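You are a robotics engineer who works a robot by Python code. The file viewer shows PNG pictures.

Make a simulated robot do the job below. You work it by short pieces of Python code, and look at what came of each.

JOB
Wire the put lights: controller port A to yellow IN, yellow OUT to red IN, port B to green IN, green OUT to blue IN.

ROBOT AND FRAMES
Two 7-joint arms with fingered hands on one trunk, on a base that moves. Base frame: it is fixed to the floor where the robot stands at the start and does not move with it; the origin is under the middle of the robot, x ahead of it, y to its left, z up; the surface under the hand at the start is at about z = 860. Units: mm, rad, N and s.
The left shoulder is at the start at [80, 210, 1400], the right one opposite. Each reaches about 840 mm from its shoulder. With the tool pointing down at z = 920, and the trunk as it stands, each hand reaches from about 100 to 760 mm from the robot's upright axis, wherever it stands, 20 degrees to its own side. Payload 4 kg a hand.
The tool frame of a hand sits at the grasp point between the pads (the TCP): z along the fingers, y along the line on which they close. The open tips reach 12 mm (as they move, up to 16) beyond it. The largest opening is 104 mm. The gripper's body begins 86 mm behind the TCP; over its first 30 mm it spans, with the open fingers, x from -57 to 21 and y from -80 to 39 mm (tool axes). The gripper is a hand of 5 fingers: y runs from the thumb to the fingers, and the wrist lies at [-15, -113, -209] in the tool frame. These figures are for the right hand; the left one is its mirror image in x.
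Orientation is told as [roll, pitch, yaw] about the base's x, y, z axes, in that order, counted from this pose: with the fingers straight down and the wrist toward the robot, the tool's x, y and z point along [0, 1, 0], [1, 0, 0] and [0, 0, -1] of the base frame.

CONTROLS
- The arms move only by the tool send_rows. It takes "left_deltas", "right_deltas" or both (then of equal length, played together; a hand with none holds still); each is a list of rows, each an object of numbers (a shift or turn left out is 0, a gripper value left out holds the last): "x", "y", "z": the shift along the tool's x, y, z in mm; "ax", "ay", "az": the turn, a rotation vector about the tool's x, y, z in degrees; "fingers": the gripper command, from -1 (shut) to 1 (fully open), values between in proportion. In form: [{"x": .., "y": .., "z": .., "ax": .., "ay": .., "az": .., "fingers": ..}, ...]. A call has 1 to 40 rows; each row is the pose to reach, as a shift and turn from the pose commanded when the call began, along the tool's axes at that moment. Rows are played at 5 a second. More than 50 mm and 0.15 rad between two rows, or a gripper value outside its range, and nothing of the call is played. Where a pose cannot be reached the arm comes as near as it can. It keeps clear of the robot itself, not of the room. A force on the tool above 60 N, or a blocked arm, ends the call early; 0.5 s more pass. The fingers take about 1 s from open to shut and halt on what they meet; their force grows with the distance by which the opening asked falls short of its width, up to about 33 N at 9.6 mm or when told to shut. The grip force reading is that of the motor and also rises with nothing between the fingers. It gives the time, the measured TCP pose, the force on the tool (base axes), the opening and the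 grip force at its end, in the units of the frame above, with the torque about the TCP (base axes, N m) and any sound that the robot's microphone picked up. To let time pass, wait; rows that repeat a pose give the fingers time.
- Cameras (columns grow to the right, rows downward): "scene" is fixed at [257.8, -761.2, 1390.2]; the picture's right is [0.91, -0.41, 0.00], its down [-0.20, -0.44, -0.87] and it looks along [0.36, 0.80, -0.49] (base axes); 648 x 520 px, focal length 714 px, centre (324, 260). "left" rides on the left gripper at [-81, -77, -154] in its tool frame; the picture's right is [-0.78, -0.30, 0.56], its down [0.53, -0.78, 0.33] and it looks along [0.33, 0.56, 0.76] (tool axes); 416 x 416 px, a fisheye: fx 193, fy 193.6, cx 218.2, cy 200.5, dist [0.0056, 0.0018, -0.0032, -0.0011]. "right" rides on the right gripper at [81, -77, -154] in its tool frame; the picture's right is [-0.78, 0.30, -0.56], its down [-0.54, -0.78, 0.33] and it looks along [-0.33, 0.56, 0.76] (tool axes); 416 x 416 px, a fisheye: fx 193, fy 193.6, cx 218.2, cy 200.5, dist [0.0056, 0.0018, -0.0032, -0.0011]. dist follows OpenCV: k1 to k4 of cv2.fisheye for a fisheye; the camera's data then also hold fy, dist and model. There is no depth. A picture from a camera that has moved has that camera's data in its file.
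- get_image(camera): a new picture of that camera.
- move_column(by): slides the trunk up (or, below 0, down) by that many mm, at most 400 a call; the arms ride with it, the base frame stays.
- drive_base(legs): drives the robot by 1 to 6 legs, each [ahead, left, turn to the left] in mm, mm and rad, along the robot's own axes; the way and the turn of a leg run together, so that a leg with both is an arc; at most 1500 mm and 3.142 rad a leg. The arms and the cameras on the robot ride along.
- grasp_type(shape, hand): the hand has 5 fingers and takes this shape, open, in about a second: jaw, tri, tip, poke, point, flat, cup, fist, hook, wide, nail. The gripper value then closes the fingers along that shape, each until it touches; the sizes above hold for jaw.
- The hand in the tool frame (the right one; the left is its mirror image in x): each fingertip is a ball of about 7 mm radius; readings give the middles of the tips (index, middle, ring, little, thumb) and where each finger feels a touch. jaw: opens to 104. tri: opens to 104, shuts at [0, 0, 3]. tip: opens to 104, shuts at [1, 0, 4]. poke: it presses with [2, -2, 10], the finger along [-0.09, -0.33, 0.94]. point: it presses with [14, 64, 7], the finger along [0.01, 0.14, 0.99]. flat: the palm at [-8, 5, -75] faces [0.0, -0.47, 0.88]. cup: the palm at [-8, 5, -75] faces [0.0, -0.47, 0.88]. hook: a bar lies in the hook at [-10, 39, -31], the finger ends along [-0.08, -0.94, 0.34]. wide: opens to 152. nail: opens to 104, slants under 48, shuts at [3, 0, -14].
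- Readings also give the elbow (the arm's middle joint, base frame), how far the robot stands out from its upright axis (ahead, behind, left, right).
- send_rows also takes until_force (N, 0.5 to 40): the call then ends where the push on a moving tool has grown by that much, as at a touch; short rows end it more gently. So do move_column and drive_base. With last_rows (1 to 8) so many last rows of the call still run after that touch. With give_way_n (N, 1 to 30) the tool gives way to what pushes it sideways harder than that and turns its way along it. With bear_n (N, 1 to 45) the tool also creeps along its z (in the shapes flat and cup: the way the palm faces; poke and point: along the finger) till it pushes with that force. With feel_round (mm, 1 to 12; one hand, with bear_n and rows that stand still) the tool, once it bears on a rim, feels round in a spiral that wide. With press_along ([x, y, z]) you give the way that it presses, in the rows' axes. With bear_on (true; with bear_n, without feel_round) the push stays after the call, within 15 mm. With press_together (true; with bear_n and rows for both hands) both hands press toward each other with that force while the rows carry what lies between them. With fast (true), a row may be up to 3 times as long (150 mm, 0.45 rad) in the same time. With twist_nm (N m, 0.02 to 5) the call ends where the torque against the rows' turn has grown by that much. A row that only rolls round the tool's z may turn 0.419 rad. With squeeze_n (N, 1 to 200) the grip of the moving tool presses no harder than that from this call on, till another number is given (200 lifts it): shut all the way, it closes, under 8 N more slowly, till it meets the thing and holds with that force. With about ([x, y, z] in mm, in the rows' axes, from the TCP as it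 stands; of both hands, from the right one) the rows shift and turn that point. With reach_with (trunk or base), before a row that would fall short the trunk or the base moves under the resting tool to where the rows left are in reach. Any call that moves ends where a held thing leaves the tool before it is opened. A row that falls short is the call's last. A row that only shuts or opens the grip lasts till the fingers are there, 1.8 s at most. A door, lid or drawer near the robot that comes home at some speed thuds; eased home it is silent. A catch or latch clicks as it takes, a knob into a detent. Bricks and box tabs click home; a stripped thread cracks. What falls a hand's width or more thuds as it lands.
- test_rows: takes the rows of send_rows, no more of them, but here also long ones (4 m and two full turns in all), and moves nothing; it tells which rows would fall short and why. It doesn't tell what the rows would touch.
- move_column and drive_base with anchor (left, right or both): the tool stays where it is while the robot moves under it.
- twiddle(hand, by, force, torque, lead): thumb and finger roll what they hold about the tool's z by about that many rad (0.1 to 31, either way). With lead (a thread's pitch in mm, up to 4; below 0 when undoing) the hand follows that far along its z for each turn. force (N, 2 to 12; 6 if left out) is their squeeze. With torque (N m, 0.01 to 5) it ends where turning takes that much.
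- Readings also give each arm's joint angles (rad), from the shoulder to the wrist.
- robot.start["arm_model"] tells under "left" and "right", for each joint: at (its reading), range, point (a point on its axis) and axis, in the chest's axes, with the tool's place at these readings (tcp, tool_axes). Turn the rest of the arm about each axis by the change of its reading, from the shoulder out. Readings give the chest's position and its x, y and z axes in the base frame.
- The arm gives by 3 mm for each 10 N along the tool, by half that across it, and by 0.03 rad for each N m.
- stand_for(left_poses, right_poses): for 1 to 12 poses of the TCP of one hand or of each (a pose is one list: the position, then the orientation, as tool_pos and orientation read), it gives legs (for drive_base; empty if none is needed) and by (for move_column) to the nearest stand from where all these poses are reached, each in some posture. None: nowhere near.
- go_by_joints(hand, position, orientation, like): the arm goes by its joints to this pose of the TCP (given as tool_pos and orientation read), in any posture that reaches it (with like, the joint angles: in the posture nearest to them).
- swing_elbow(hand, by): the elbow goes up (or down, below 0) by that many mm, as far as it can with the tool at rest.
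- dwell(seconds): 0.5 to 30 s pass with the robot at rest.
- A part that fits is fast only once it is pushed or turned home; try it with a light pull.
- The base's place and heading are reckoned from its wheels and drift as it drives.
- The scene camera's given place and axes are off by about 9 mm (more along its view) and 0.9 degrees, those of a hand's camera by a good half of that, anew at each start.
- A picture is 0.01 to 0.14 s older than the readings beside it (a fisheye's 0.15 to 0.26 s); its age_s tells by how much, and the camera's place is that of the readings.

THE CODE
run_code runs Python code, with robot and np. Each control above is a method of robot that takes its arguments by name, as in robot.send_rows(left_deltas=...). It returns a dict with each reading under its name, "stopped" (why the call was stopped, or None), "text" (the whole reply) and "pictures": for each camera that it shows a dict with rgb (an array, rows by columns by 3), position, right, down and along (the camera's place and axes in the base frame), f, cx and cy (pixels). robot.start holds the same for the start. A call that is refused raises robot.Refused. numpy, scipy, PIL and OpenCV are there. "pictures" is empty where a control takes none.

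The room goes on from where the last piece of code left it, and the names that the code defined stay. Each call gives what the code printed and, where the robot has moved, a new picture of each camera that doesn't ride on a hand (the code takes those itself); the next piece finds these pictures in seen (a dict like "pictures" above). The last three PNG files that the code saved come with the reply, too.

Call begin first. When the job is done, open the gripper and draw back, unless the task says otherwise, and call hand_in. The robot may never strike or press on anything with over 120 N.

Request:
begin()

```text
The code runs in /workdir/runs/start0.
t: 0.0
left_tool_pos: [461.7, 174.8, 1201.7]
left_orientation: [0.001, 0.001, -0.001]
left_ft_force: [-0.3, 0.4, 0.8]
left_ft_torque: [-0.03, -0.01, 0.0]
left_finger_gap: 103.6
left_finger_force: 0.1
left_shape: jaw
left_fingertips: [[-5.7, 57.9, 3.3], [10.6, 59.0, 3.8], [28.5, 59.9, -0.3], [43.6, 56.2, -18.9], [-0.3, -59.1, 0.9]]
left_joint angles: [-0.063, 0.569, -0.014, 2.093, -0.044, -2.014, 0.047]
left_elbow: [224.6, 200.6, 1132.7]
right_tool_pos: [536.1, -235.4, 1199.7]
right_orientation: [0.003, 0.001, -0.002]
right_ft_force: [0.0, 0.3, 0.1]
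right_ft_torque: [0.02, 0.01, -0.02]
right_finger_gap: 103.4
right_finger_force: 0.0
right_shape: jaw
right_fingertips: [[6.6, 58.2, 3.0], [-10.6, 58.8, 4.2], [-28.0, 58.9, -0.2], [-43.1, 56.6, -18.9], [0.0, -57.9, 1.8]]
right_joint angles: [0.297, 0.712, -0.225, 1.803, 0.201, -1.843, 0.044]
right_elbow: [252.9, -265.4, 1157.8]
trunk travel left (down, up): [-775.0, 65.0]
robot x, y, heading: [-0.8, 0.0, -0.001]
stands out: [611.0, 270.0, 278.0, 320.0]
chest position: [3.1, -1.0, 1399.0]
chest axes: [[1.0, 0.0, -0.0026], [0.0, 1.0, 0.0003], [0.0026, -0.0003, 1.0]]
at 0 s; pictures: scene
```

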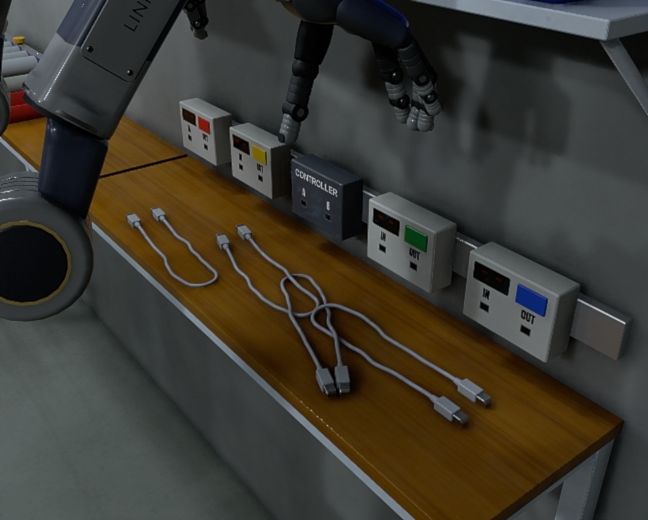

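```python
from PIL import Image
import cv2
print(robot.start.keys())
for k,v in robot.start.items():
    if k not in('pictures','text'): print(k,v)
def save(p,name,scale=2,crop=None):
    im=Image.fromarray(p['rgb'])
    if crop: im=im.crop(crop)
    im=im.resize((int(im.width*scale),int(im.height*scale)),Image.LANCZOS); im.save(name)
P={}
for c in ['scene','left','right']:
    r=robot.get_image(camera=c)
    print(r.keys())
    P[c]=r['pictures'][c]
    print({k:v for k,v in P[c].items() if k!='rgb'})
    save(P[c],c+'.png',2)
```

```text
dict_keys(['stopped', 'text', 't', 'left_tool_pos', 'left_orientation', 'left_ft_force', 'left_ft_torque', 'left_finger_gap', 'left_finger_force', 'left_shape', 'left_fingertips', 'left_joint angles', 'left_elbow', 'right_tool_pos', 'right_orientation', 'right_ft_force', 'right_ft_torque', 'right_finger_gap', 'right_finger_force', 'right_shape', 'right_fingertips', 'right_joint angles', 'right_elbow', 'trunk travel left (down, up)', 'robot x, y, heading', 'stands out', 'chest position', 'chest axes', 'pictures', 'arm_model'])
stopped None
t 0.0
left_tool_pos [461.7, 174.8, 1201.7]
left_orientation [0.001, 0.001, -0.001]
left_ft_force [-0.3, 0.4, 0.8]
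left_ft_torque [-0.03, -0.01, 0.0]
left_finger_gap 103.6
left_finger_force 0.1
left_shape jaw
left_fingertips [[-5.7, 57.9, 3.3], [10.6, 59.0, 3.8], [28.5, 59.9, -0.3], [43.6, 56.2, -18.9], [-0.3, -59.1, 0.9]]
left_joint angles [-0.063, 0.569, -0.014, 2.093, -0.044, -2.014, 0.047]
left_elbow [224.6, 200.6, 1132.7]
right_tool_pos [536.1, -235.4, 1199.7]
right_orientation [0.003, 0.001, -0.002]
right_ft_force [0.0, 0.3, 0.1]
right_ft_torque [0.02, 0.01, -0.02]
right_finger_gap 103.4
right_finger_force 0.0
right_shape jaw
right_fingertips [[6.6, 58.2, 3.0], [-10.6, 58.8, 4.2], [-28.0, 58.9, -0.2], [-43.1, 56.6, -18.9], [0.0, -57.9, 1.8]]
right_joint angles [0.297, 0.712, -0.225, 1.803, 0.201, -1.843, 0.044]
right_elbow [252.9, -265.4, 1157.8]
trunk travel left (down, up) [-775.0, 65.0]
robot x, y, heading [-0.8, 0.0, -0.001]
stands out [611.0, 270.0, 278.0, 320.0]
chest position [3.1, -1.0, 1399.0]
chest axes [[1.0, 0.0, -0.0026], [0.0, 1.0, 0.0003], [0.0026, -0.0003, 1.0]]
arm_model {'left': {'at': [-0.06336, 0.56828, -0.01449, 2.09213, -0.04346, -2.01446, 0.04643], 'range': [[-1.8675, 1.8675], [-1.15192, 2.16421], [-2.56563, 2.56563], [0.03491, 2.56563], [-2.86234, 2.86234], [-2.00713, 2.00713], [-3.00197, 3.00197]], 'point': [[76.2, 210.4, 70.2], [76.4, 210.4, 0.2], [124.9, 207.3, -75.5], [221.4, 201.4, -263.0], [247.7, 198.7, -168.6], [341.3, 190.2, 12.5], [383.6, 190.2, -43.2]], 'axis': [[-0.0026, 0.0003, 1.0], [-0.0633, -0.998, 0.0001], [-0.5393, 0.0343, 0.8414], [-0.0755, -0.9971, -0.0078], [-0.4586, 0.0416, -0.8876], [-0.037, -0.9989, -0.0278], [-0.6051, 0.0003, 0.7962]], 'slides': [False, False, False, False, False, False, False], 'tcp': [455.6, 175.1, -196.2], 'tool_axes': [[0.0001, 1.0, -0.0003], [1.0, -0.0001, 0.0041], [0.0041, -0.0003, -1.0]]}, 'right': {'at':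 [0.29601, 0.71227, -0.2248, 1.80345, 0.20001, -1.84237, 0.04433], 'range': [[-1.8675, 1.8675], [-1.15192, 2.16421], [-2.56563, 2.56563], [0.03491, 2.56563], [-2.86234, 2.86234], [-2.00713, 2.00713], [-3.00197, 3.00197]], 'point': [[76.2, -209.6, 70.3], [76.4, -209.6, 0.3], [132.8, -226.8, -67.6], [249.1, -266.9, -239.0], [291.4, -259.1, -150.8], [414.5, -250.5, 11.5], [456.9, -250.4, -44.2]], 'axis': [[0.0026, -0.0003, -1.0], [-0.2916, -0.9565, -0.0005], [0.6271, -0.1908, -0.7552], [-0.1233, -0.9816, 0.1456], [0.6039, 0.0422, 0.796], [0.0356, -0.999, 0.026], [0.6051, 0.0008, -0.7961]], 'slides': [False, False, False, False, False, False, False], 'tcp': [528.9, -235.3, -197.2], 'tool_axes': [[-0.0003, 1.0, 0.0008], [1.0, 0.0003, 0.0041], [0.0041, 0.0008, -1.0]]}}
dict_keys(['stopped', 'text', 'taken', 'pictures'])
{'position': array([ 257.8, -761.2, 1390.2]), 'right': array([ 0.9136, -0.4066,  0.    ]), 'down': array([-0.198 , -0.4448, -0.8735]), 'along': array([ 0.3552,  0.798 , -0.4869]), 'f': 714.3, 'cx': 324.0, 'cy': 260.0, 'age_s': 0.045}
dict_keys(['stopped', 'text', 'taken', 'pictures'])
{'position': array([ 383.9,   92.1, 1355.4]), 'right': array([-0.2968, -0.7754, -0.5574]), 'down': array([-0.7774,  0.5351, -0.3304]), 'along': array([ 0.5545,  0.3353, -0.7616]), 'f': 193.0, 'cx': 218.2, 'cy': 200.5, 'fy': 193.6, 'dist': array([ 0.0056,  0.0018, -0.0032, -0.0011]), 'model': 'fisheye', 'age_s': 0.198}
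dict_keys(['stopped', 'text', 'taken', 'pictures'])
{'position': array([ 458.4, -155.1, 1355.6]), 'right': array([ 0.2955, -0.776 ,  0.5572]), 'down': array([-0.7773, -0.5344, -0.3319]), 'along': array([ 0.5553, -0.3351, -0.7612]), 'f': 193.0, 'cx': 218.2, 'cy': 200.5, 'fy': 193.6, 'dist': array([ 0.0056,  0.0018, -0.0032, -0.0011]), 'model': 'fisheye', 'age_s': 0.185}
at 0 s; pictures: scene.png, left.png, right.png
```

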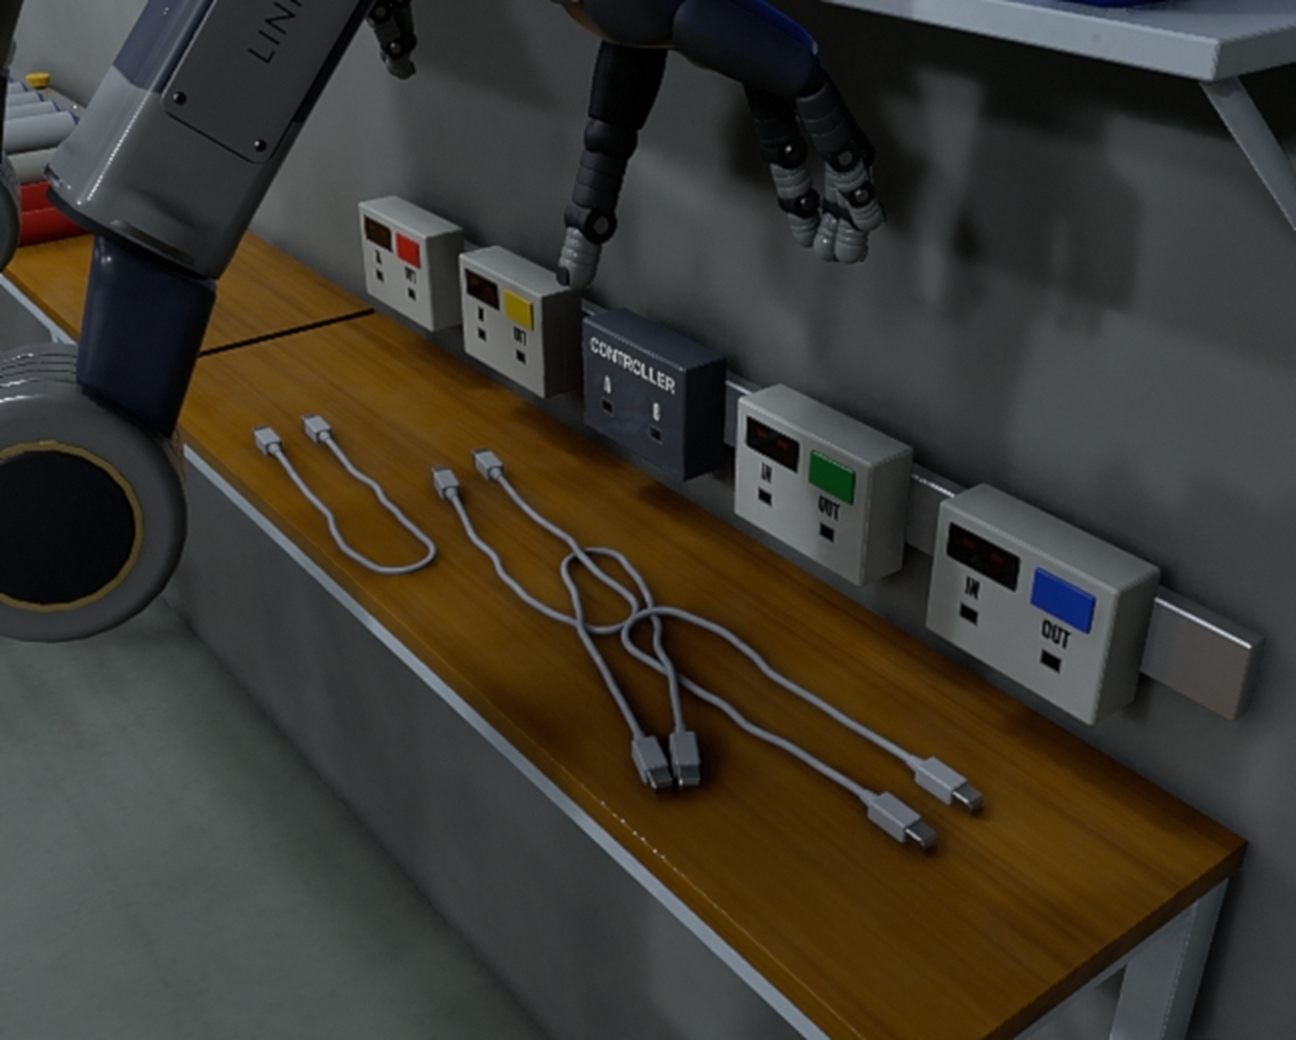

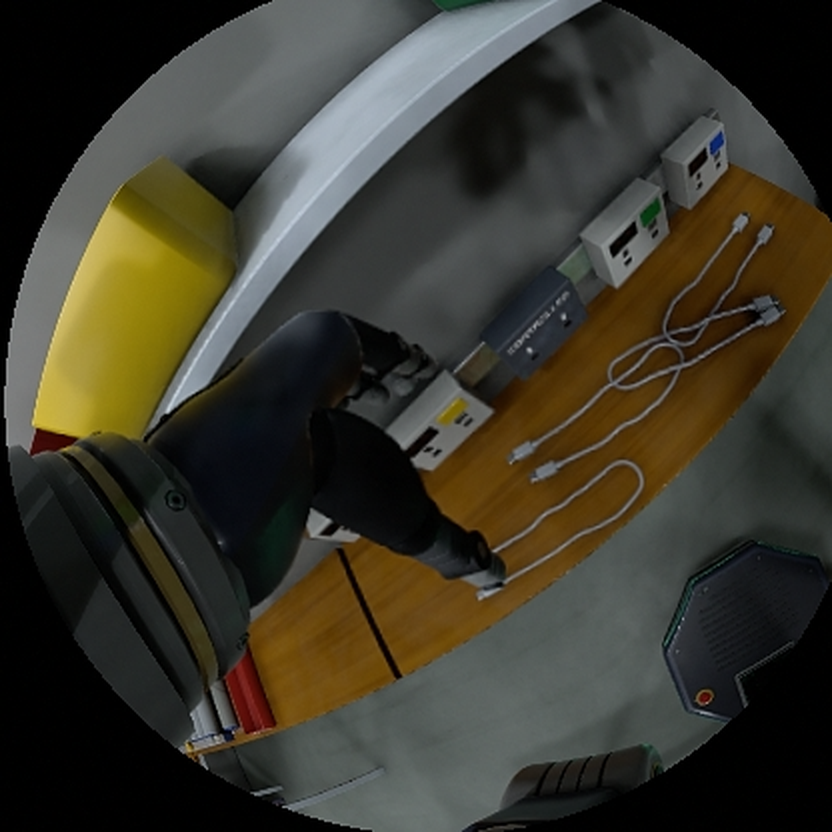

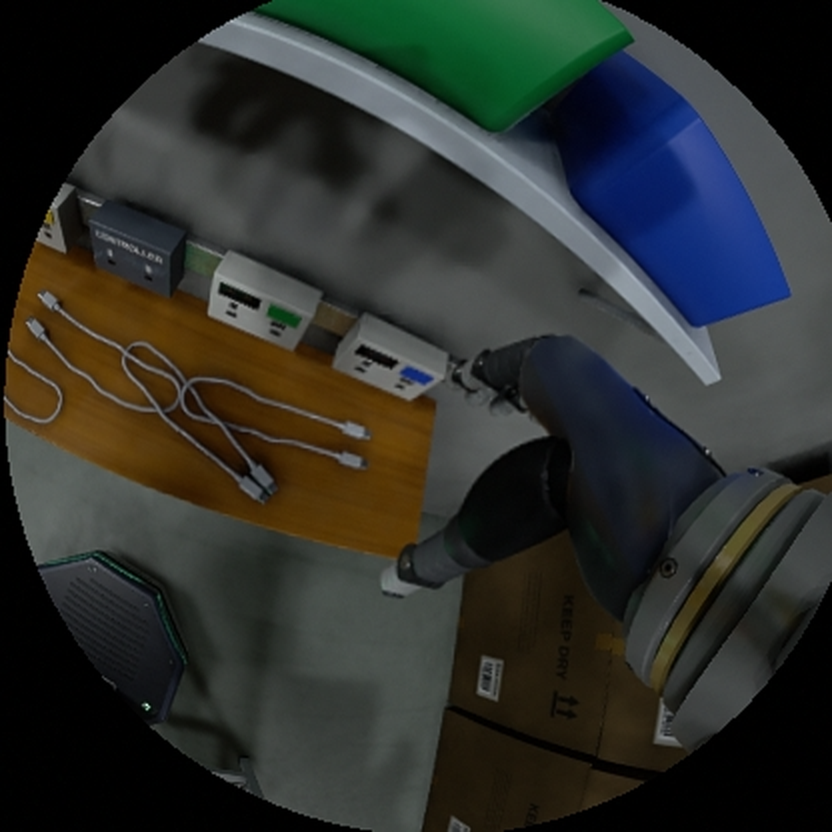

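```python
from scipy.spatial.transform import Rotation as Rot
from scipy.optimize import least_squares
np.set_printoptions(precision=2,suppress=True,linewidth=150)
def ray(p,u,v):
    if p.get('model')=='fisheye':
        x=(u-p['cx'])/p['f']; y=(v-p['cy'])/p['fy']; td=np.hypot(x,y); k=p['dist']; th=td
        for _ in range(20):
            th=td/(1+k[0]*th**2+k[1]*th**4+k[2]*th**6+k[3]*th**8)
        s=np.sin(th)/max(td,1e-9)
        d=np.array([x*s,y*s,np.cos(th)])
    else:
        d=np.array([(u-p['cx'])/p['f'],(v-p['cy'])/p['f'],1.]); d/=np.linalg.norm(d)
    w=d[0]*np.array(p['right'])+d[1]*np.array(p['down'])+d[2]*np.array(p['along'])
    return np.array(p['position'],float),w/np.linalg.norm(w)
def proj(p,X):
    X=np.atleast_2d(np.array(X,float))-p['position']
    c=np.stack([X@p['right'],X@p['down'],X@p['along']],1)
    if p.get('model')=='fisheye':
        r=np.hypot(c[:,0],c[:,1]); th=np.arctan2(r,c[:,2]); k=p['dist']
        td=th*(1+k[0]*th**2+k[1]*th**4+k[2]*th**6+k[3]*th**8)
        o=np.stack([p['cx']+p['f']*td*c[:,0]/np.maximum(r,1e-9),p['cy']+p['fy']*td*c[:,1]/np.maximum(r,1e-9)],1)
    else:
        o=np.stack([p['cx']+p['f']*c[:,0]/c[:,2],p['cy']+p['f']*c[:,1]/c[:,2]],1)
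    return o if len(o)>1 else o[0]
def onplane(p,u,v,val,ax=2):
    o,d=ray(p,u,v); return o+d*(val-o[ax])/d[ax]
def tri(obs):
    A=np.zeros((3,3));b=np.zeros(3);rs=[]
    for p,u,v in obs:
        o,d=ray(p,u,v); M=np.eye(3)-np.outer(d,d); A+=M;b+=M@o; rs.append((o,d))
    X=np.linalg.solve(A,b)
    return X,[round(float(np.linalg.norm(np.cross(X-o,d))),1) for o,d in rs]
S,L,R_=P['scene'],P['left'],P['right']
h=lambda a:(a-0.5)/2
pts={'A':[(S,607,406),(L,533,358),(R_,110,262)],'B':[(S,656,435),(L,567,323),(R_,150,276)],
'gIN':[(S,765,495),(L,629,262),(R_,232,313)],'gOUT':[(S,826,533),(L,654,235),(R_,276,333)],
'bIN':[(S,968,613),(L,699,187),(R_,364,370)],'bOUT':[(S,1050,660),(L,718,165),(R_,405,390)],
'yIN':[(S,482,333),(L,437,453)],'yOUT':[(S,521,356),(L,468,424)],
'p1':[(S,940,778),(L,741,222),(R_,352,430)],'p2':[(S,893,815),(L,765,237),(R_,349,460)],
'p3':[(S,487,463),(L,522,452),(R_,49,300)],'p4':[(S,445,483),(L,545,471),(R_,36,328)]}
for k,v in pts.items(): print(k,*tri([(p,h(a),h(b)) for p,a,b in v]))
for k,(a,b) in {'corner':(1245,843),'front':(990,1035),'front2':(190,445),'p5':(267,438),'p6':(317,428),'p7':(648,755),'p8':(684,750)}.items(): print(k,onplane(S,h(a),h(b),860))
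def topview(p,x0,x1,y0,y1,z,res=1.0):
    # image: up=+x, left=+y
    xs=np.arange(x1,x0,-res); ys=np.arange(y1,y0,-res)
    XX,YY=np.meshgrid(xs,ys,indexing='ij')
    uv=proj(p,np.stack([XX.ravel(),YY.ravel(),np.full(XX.size,z)],1)).reshape(XX.shape+(2,)).astype(np.float32)
    return cv2.remap(p['rgb'],uv[...,0],uv[...,1],cv2.INTER_CUBIC)
Image.fromarray(topview(S,380,780,-450,450,865,0.6)).save('top.png')
save(S,'crop.png',5,(200,210,400,410))
```

```text
A [637.01 125.26 956.26] [17.6, 7.6, 11.6]
B [651.03  66.65 957.31] [18.8, 7.0, 13.0]
gIN [674.44 -46.23 958.71] [15.8, 5.5, 11.4]
gOUT [ 688.07 -101.55  956.2 ] [15.9, 6.6, 11.3]
bIN [ 713.75 -214.52  956.91] [15.0, 6.1, 12.0]
bOUT [ 724.92 -272.62  958.47] [14.6, 7.8, 10.9]
yIN [588.39 288.03 963.4 ] [12.8, 12.8]
yOUT [602.37 236.31 960.29] [11.8, 11.8]
p1 [ 672.6  -257.66  884.64] [14.2, 6.5, 7.8]
p2 [ 633.42 -271.36  880.32] [13.2, 4.2, 9.1]
p3 [571.07 208.99 881.91] [20.0, 7.5, 13.4]
p4 [531.81 193.68 879.48] [20.0, 8.0, 12.4]
corner [ 794.11 -352.12  860.  ]
front [ 590.07 -403.57  860.  ]
front2 [344.96 384.05 860.  ]
p5 [406.81 371.3  860.  ]
p6 [450.03 373.7  860.  ]
p7 [ 528.99 -151.21  860.  ]
p8 [ 550.36 -155.59  860.  ]
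at 0 s; pictures: top.png, crop.png
```

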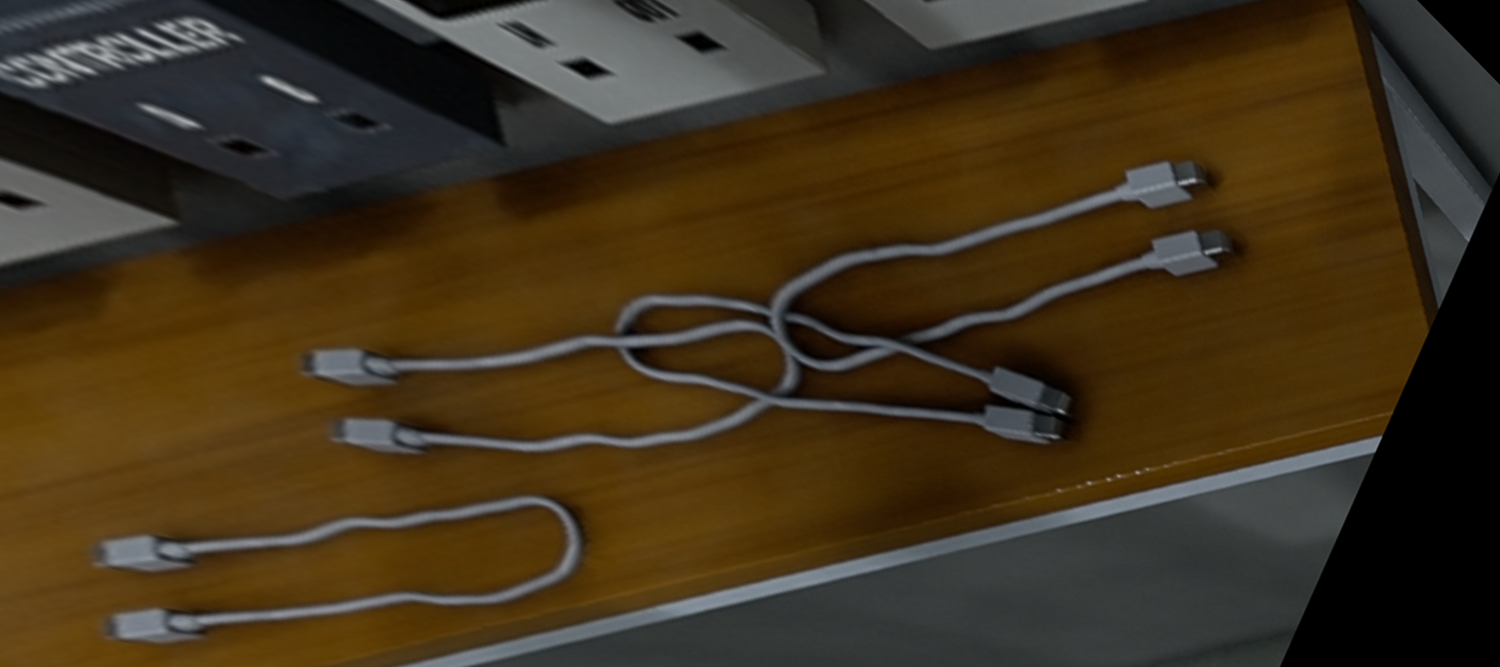

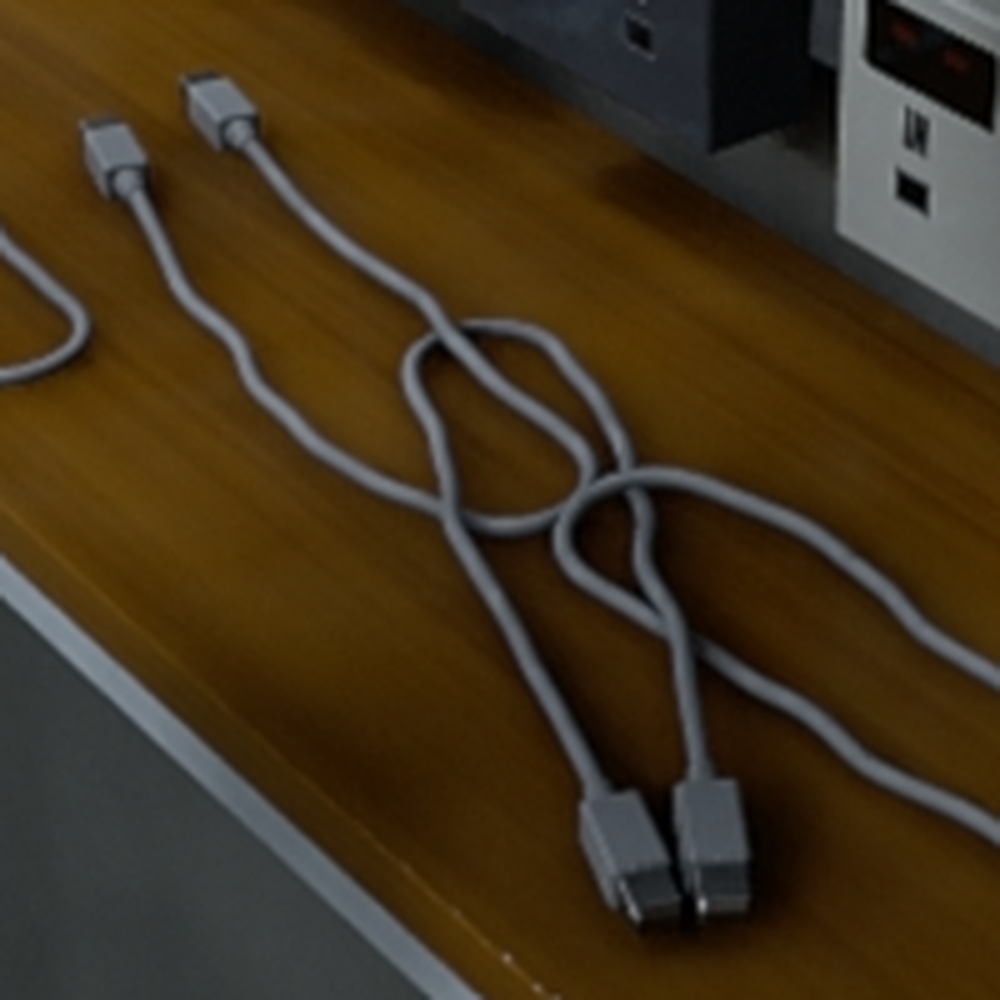

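```python
for sh in ['tri','nail','tip']:
    r=robot.grasp_type(shape=sh,hand='right')
    print(sh,r['right_fingertips'],r['right_finger_gap'])
    r=robot.send_rows(right_deltas=[{'fingers':-0.4}]*2)
    print(sh,r['right_fingertips'],r['right_finger_gap'])
    r=robot.send_rows(right_deltas=[{'fingers':-0.72}]*2)
    print(sh,r['right_fingertips'],r['right_finger_gap'])
    save(robot.get_image(camera='scene')['pictures']['scene'],sh+'.png',3,(230,0,500,200))
print(r['text'])
print('shelf',tri([(S,h(1215),h(40)),(R_,h(720),h(376))]))
```

```text
tri [[9.0, 57.3, 3.0], [-9.8, 59.3, 3.6], [-25.5, -7.9, -49.8], [-36.4, -9.7, -55.3], [0.0, -57.9, 1.8]] 102.0
tri [[8.4, 21.5, 4.6], [-9.4, 21.9, 3.8], [-24.9, -6.8, -54.9], [-37.1, -8.4, -60.7], [0.0, -22.9, 3.4]] 28.2
tri [[7.9, 14.3, 4.2], [-9.3, 13.8, 3.7], [-24.9, -6.8, -54.9], [-36.1, -8.4, -62.1], [0.2, -14.4, 3.3]] 13.6
nail [[1.6, 55.2, 4.5], [-8.9, -4.6, -46.1], [-24.9, -6.8, -54.9], [-36.1, -8.4, -62.1], [-0.3, -58.5, 1.8]] 94.4
nail [[1.8, 21.9, -14.5], [-9.3, -4.0, -46.9], [-24.9, -6.8, -54.9], [-36.1, -8.4, -62.1], [1.9, -22.4, -14.6]] 31.2
nail [[3.0, 13.8, -13.2], [-9.3, -4.0, -46.9], [-24.9, -6.8, -54.9], [-36.1, -8.4, -62.1], [2.7, -15.9, -14.9]] 13.6
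tip [[-0.4, 56.6, 3.0], [-9.3, -4.0, -46.9], [-24.9, -6.8, -54.9], [-36.1, -8.4, -62.1], [-0.1, -58.0, 1.6]] 99.6
tip [[-0.4, 22.2, 4.1], [-9.2, -2.7, -46.7], [-25.8, -6.8, -55.5], [-36.1, -8.4, -62.1], [-0.3, -22.9, 3.2]] 30.4
tip [[0.7, 14.4, 3.9], [-9.2, -2.7, -46.7], [-24.5, -7.1, -54.4], [-37.2, -8.8, -61.8], [-0.3, -14.7, 3.2]] 15.2
t: 12.6
left_tool_pos: [462.1, 174.9, 1202.2]
left_orientation: [0.001, 0.001, -0.001]
left_ft_force: [0.1, -0.7, -0.6]
left_mean force: [0.1, 0.13, 0.02]
left_ft_torque: [0.01, 0.03, -0.01]
left_finger_gap: 103.6
left_finger_force: 0.0
left_shape: jaw
left_fingertips: [[-5.7, 57.9, 3.3], [10.6, 59.0, 3.8], [28.5, 59.9, -0.3], [43.6, 56.2, -18.9], [-0.3, -59.1, 0.9]]
left_joint angles: [-0.063, 0.571, -0.014, 2.089, -0.044, -2.016, 0.045]
left_elbow: [226.6, 200.4, 1138.2]
right_tool_pos: [534.7, -234.7, 1201.2]
right_orientation: [0.003, 0.001, -0.002]
right_ft_force: [0.4, 0.4, 2.3]
right_mean force: [0.14, -0.19, 0.15]
right_ft_torque: [0.01, 0.02, 0.01]
right_finger_gap: 15.2
right_finger_force: 0.0
right_shape: tip
right_fingertips: [[0.7, 14.4, 3.9], [-9.2, -2.7, -46.7], [-24.5, -7.1, -54.4], [-37.2, -8.8, -61.8], [-0.3, -14.7, 3.2]]
right_joint angles: [0.297, 0.712, -0.225, 1.808, 0.201, -1.848, 0.045]
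right_elbow: [250.1, -265.9, 1158.6]
right joints allow a turn about the tool's z of: [3.142, -3.142]
trunk travel left (down, up): [-775.0, 65.0]
robot x, y, heading: [-0.8, 0.0, -0.001]
stands out: [576.0, 270.0, 278.0, 320.0]
chest position: [3.1, -1.0, 1399.0]
chest axes: [[1.0, 0.0, -0.0026], [0.0, 1.0, 0.0003], [0.0026, -0.0003, 1.0]]
shelf (array([ 649.12, -370.14, 1299.5 ]), [5.5, 5.5])
at 13 s; pictures: scene, tri.png, nail.png, tip.png
```

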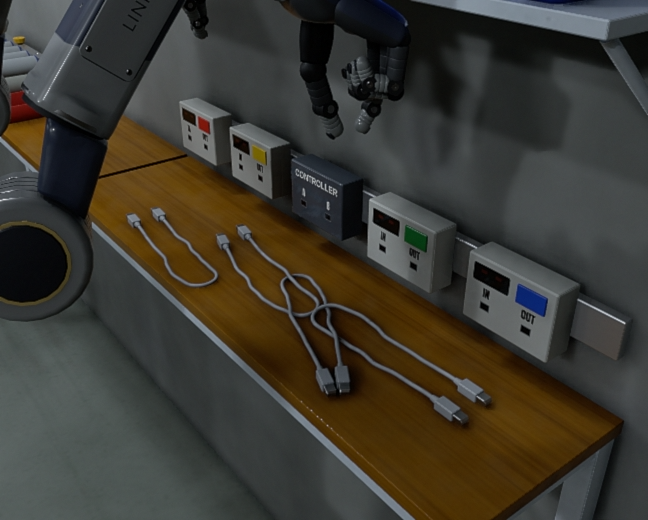

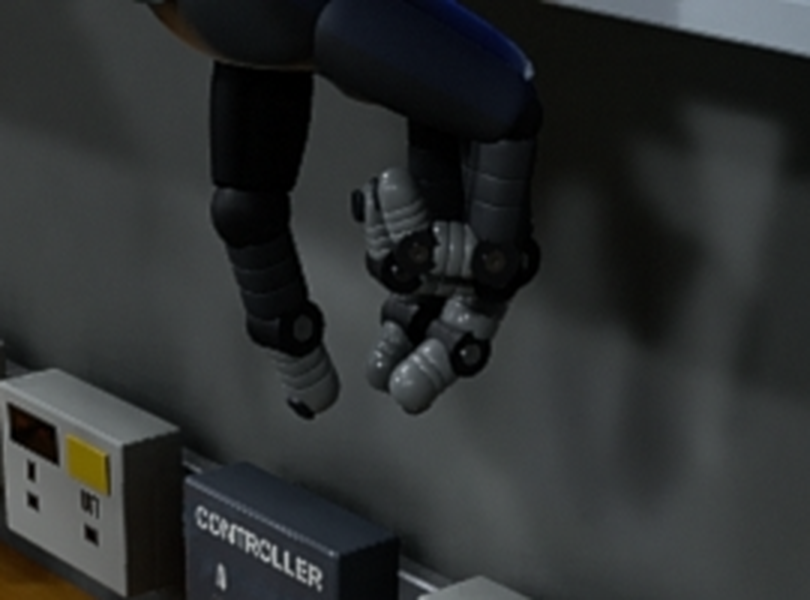

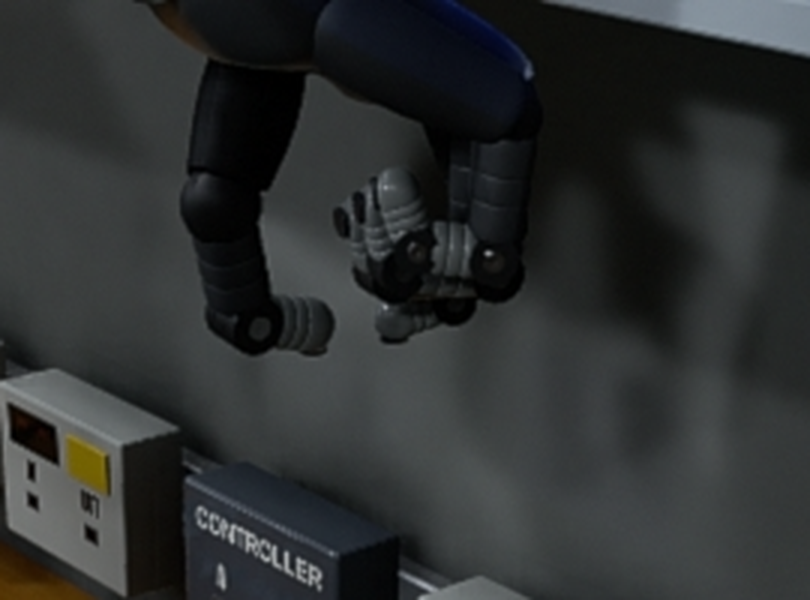

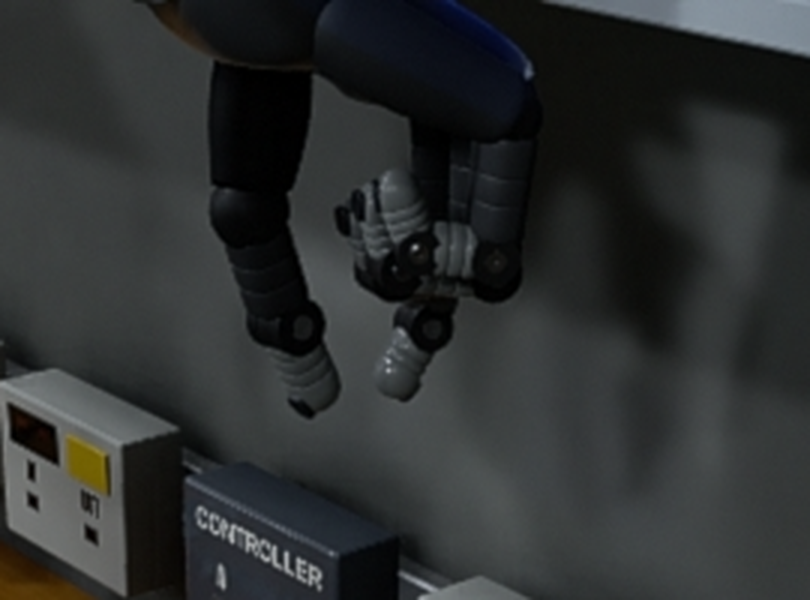

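```python
R0=np.array([[0,1,0],[1,0,0],[0,0,-1.]]).T
def o2R(o): return Rot.from_euler('xyz',o).as_matrix()@R0
def R2o(R): return Rot.from_matrix(R@R0.T).as_euler('xyz')
ST={}
def upd(r):
    for k,v in r.items():
        if k not in('pictures',): ST[k]=v
    return r
def pose(hand): return np.array(ST[hand+'_tool_pos'],float),o2R(ST[hand+'_orientation'])
def mkrows(hand,p,R=None,step=25,astep=6,fingers=None,n=None,start=None):
    p0,Rc=pose(hand) if start is None else start
    if R is None: R=Rc
    d=Rc.T@(np.array(p,float)-p0); rv=np.degrees(Rot.from_matrix(Rc.T@R).as_rotvec())
    if n is None: n=int(max(1,np.ceil(np.linalg.norm(d)/step),np.ceil(np.linalg.norm(rv)/astep)))
    rows=[]
    for i in range(1,n+1):
        s=i/n
        row=dict(zip(['x','y','z','ax','ay','az'],[float(v) for v in np.r_[d*s,rv*s]]))
        if fingers is not None: row['fingers']=float(fingers)
        rows.append(row)
    return rows
def rep(hand,r=None):
    r=r or ST
    print(hand,'pos',r[hand+'_tool_pos'],'ori',r[hand+'_orientation'],'F',r[hand+'_ft_force'],'gap',r[hand+'_finger_gap'],'gf',r[hand+'_finger_force'],'stop',r.get('stopped'))
def extra(r):
    skip=('t:','left_','right_','trunk','robot x','stands','chest','left joints','right joints')
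    for ln in r['text'].split('\n'):
        if not ln.startswith(skip) or 'touch' in ln: print('  >',ln)
def move(hand,p,R=None,step=25,astep=6,fingers=None,n=None,hold=0,quiet=False,**kw):
    rows=mkrows(hand,p,R,step,astep,fingers,n)
    rows+= [rows[-1]]*hold
    assert len(rows)<=40,len(rows)
    r=upd(robot.send_rows(**{hand+'_deltas':rows},**kw))
    if not quiet: rep(hand,r); extra(r)
    return r
def test(hand,p,R=None):
    rows=mkrows(hand,p,R,40,8)
    r=robot.test_rows(**{hand+'_deltas':rows}); return r['text']
def pic(c):
    p=robot.get_image(camera=c)['pictures'][c]
    if c!='scene': p['pose']=pose(c); p['hand']=c
    return p
UP=np.array([0,0,1.])
def graspR(hand,yaw,tilt=45):
    # plug tip points along heading yaw (deg); tip toward little finger
    a=np.radians(yaw); t=np.radians(tilt); f=np.array([np.cos(a),np.sin(a),0]); lft=np.cross(UP,f)
    z=np.sin(t)*f-np.cos(t)*UP
    y=lft if hand=='right' else -lft
    return np.stack([np.cross(y,z),y,z],1)
r=upd(robot.move_column(by=-150)); print(r['text'])
upd(robot.grasp_type(shape='tip',hand='left'))
print(test('right',[600,-120,1000],graspR('right',12.5)))
print(test('left',[540,250,1000],graspR('left',12.5)))
```

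```text
t: 15.0
left_tool_pos: [461.2, 173.8, 1051.5]
left_orientation: [0.001, 0.001, -0.001]
left_ft_force: [0.5, 0.2, 0.7]
left_ft_torque: [0.0, -0.01, 0.02]
left_finger_gap: 103.6
left_finger_force: 0.1
left_shape: jaw
left_fingertips: [[-5.7, 57.9, 3.3], [10.6, 59.0, 3.8], [28.5, 59.9, -0.3], [43.6, 56.2, -18.9], [-0.3, -59.1, 0.9]]
left_joint angles: [-0.065, 0.559, -0.014, 2.091, -0.044, -2.005, 0.047]
left_elbow: [219.7, 200.4, 988.1]
right_tool_pos: [532.9, -235.9, 1051.7]
right_orientation: [0.003, 0.001, -0.002]
right_ft_force: [-0.7, -0.2, -0.2]
right_ft_torque: [0.01, 0.01, 0.0]
right_finger_gap: 16.0
right_finger_force: 0.0
right_shape: tip
right_fingertips: [[0.7, 14.4, 3.9], [-9.2, -2.7, -46.7], [-24.5, -7.1, -54.4], [-37.2, -8.8, -61.8], [-0.3, -14.7, 3.2]]
right_joint angles: [0.295, 0.705, -0.223, 1.808, 0.199, -1.841, 0.042]
right_elbow: [250.3, -266.4, 1009.4]
trunk travel left (down, up): [-625.0, 215.0]
robot x, y, heading: [-0.8, 0.0, -0.001]
stands out: [575.0, 270.0, 278.0, 319.0]
chest position: [3.1, -0.4, 1253.0]
chest axes: [[1.0, 0.0, -0.0022], [0.0, 1.0, 0.0001], [0.0022, -0.0001, 1.0]]
every row is in reach
right fingertips at the last pose, as now bent (base frame): [[598.0, -105.0, 997.0], [574.0, -128.0, 1040.0], [580.0, -131.0, 1057.0], [584.0, -131.0, 1070.0], [605.0, -134.0, 998.0]]
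every row is in reach
left fingertips at the last pose, as now bent (base frame): [[555.0, 195.0, 999.0], [516.0, 250.0, 1037.0], [521.0, 255.0, 1054.0], [525.0, 257.0, 1066.0], [529.0, 309.0, 999.0]]
at 16 s; pictures: scene
```

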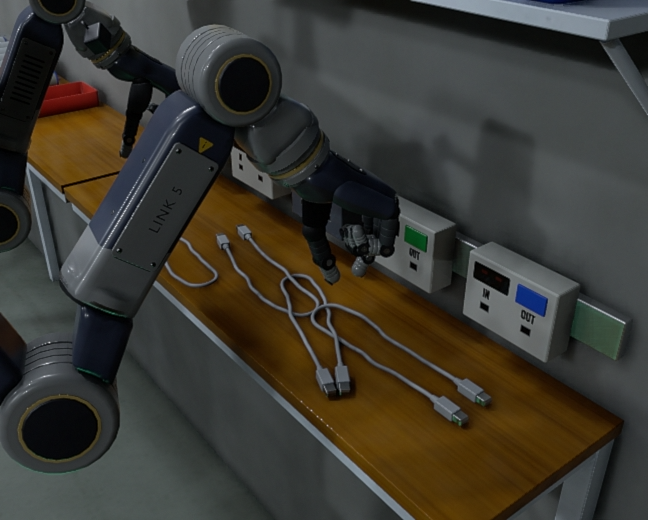

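```python
move('right',[590,-150,1000],graspR('right',12.5))
move('left',[500,250,1000],graspR('left',12.5),fingers=-0.6)
print(ST['right_joint angles'],ST['right_elbow'],ST['left_joint angles'],ST['left_elbow'])
CR=[pic('right')];CL=[pic('left')]
save(CR[0],'right.png',2.5);save(CL[0],'left.png',2.5)
```

```text
right pos [589.1, -149.9, 1000.7] ori [-0.79, 0.002, 1.79] F [0.6, 0.4, 0.7] gap 16.0 gf 0.0 stop None
left pos [499.0, 250.7, 1001.3] ori [0.785, -0.002, -1.353] F [0.5, -0.1, -0.3] gap 20.5 gf 0.1 stop None
[0.468, 0.632, -0.393, 1.489, 1.065, -1.477, -1.908] [223.0, -292.3, 1000.2] [0.4, 0.276, 0.051, 1.963, 0.789, -1.599, -1.782] [136.7, 231.3, 957.0]
at 24 s; pictures: scene, right.png, left.png
```

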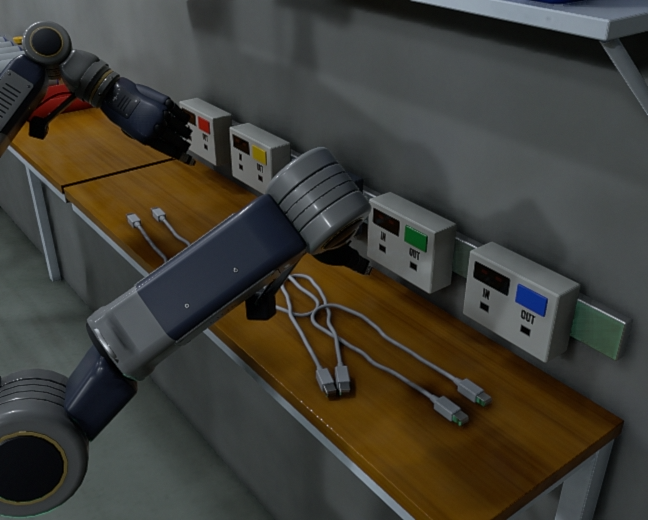

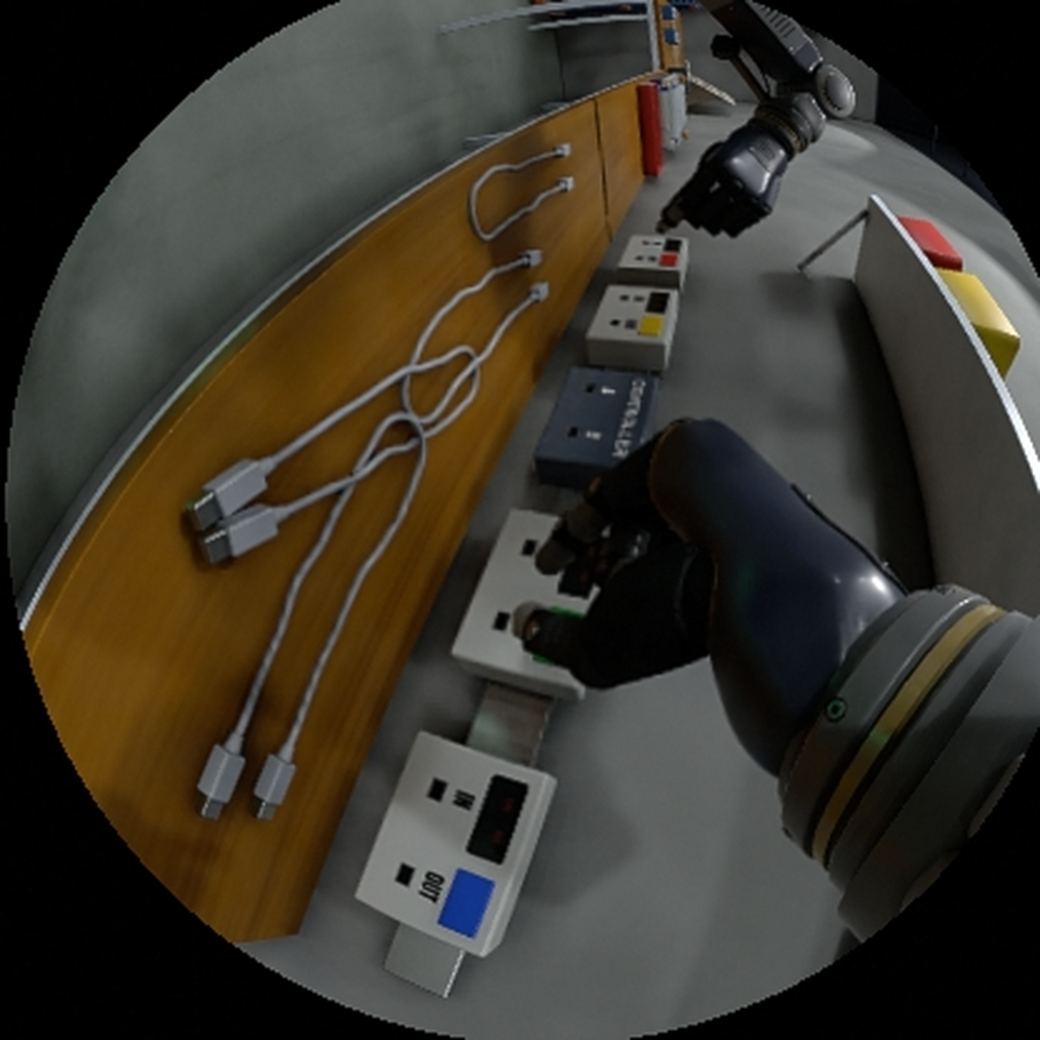

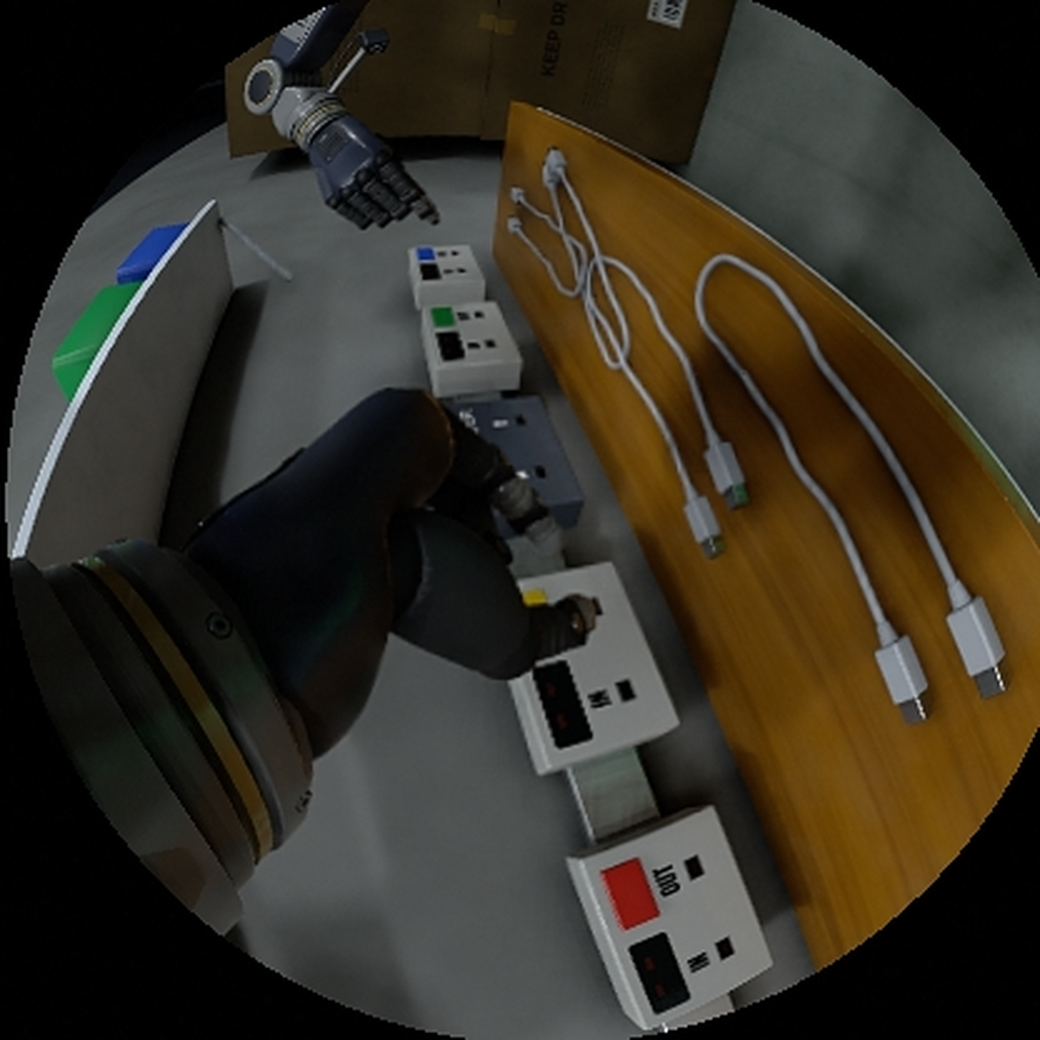

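```python
WA=np.radians(12.5); N=np.array([np.cos(WA),np.sin(WA),0]); Lw=np.cross(UP,N)
def W(n,l,z): return n*N+l*Lw+z*UP
def toW(p): p=np.array(p); return np.array([p@N,p@Lw,p[2]])
for (n,l,z,yaw,tilt) in [(590,-130,960,12.5,45),(600,-330,970,12.5,45),(580,-330,990,-20,30),(540,-200,1000,-50,10),(560,-100,1020,-10,20),(560,-120,960,35,50),(590,-220,1000,12.5,60)]:
    move('right',W(n,l,z),graspR('right',yaw,tilt),hold=2,quiet=True); 
    if ST['stopped']: print(ST['stopped']); break
    CR.append(pic('right'))
rep('right')
for (n,l,z,yaw,tilt) in [(590,30,960,12.5,45),(600,240,970,12.5,45),(580,240,990,45,30),(540,130,1000,75,10),(560,40,1020,35,20),(560,60,960,-10,50),(590,150,1000,12.5,60)]:
    move('left',W(n,l,z),graspR('left',yaw,tilt),hold=2,quiet=True); 
    if ST['stopped']: print(ST['stopped']); break
    CL.append(pic('left'))
rep('left')
def wallview(p,n,l0,l1,z0,z1,res=0.5):
    zs=np.arange(z1,z0,-res); ls=np.arange(l1,l0,-res)
    ZZ,LL=np.meshgrid(zs,ls,indexing='ij')
    X=n*N+LL.reshape(-1,1)*Lw+ZZ.reshape(-1,1)*UP
    uv=proj(p,X).reshape(ZZ.shape+(2,)).astype(np.float32)
    return cv2.remap(p['rgb'],uv[...,0],uv[...,1],cv2.INTER_CUBIC)
Image.fromarray(np.vstack([wallview(p,649,-470,330,910,1030,0.6) for p in CR])).save('r.png')
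Image.fromarray(np.vstack([wallview(p,649,-470,330,910,1030,0.6) for p in CL])).save('l.png')
```

```text
right pos [624.1, -87.7, 999.8] ori [-1.046, -0.008, 1.792] F [0.3, -0.7, 0.2] gap 16.0 gf 0.0 stop None
left pos [542.6, 278.0, 1002.8] ori [1.047, -0.003, -1.35] F [1.2, 0.3, 0.3] gap 20.5 gf 0.1 stop None
at 54 s; pictures: scene, r.png, l.png
```

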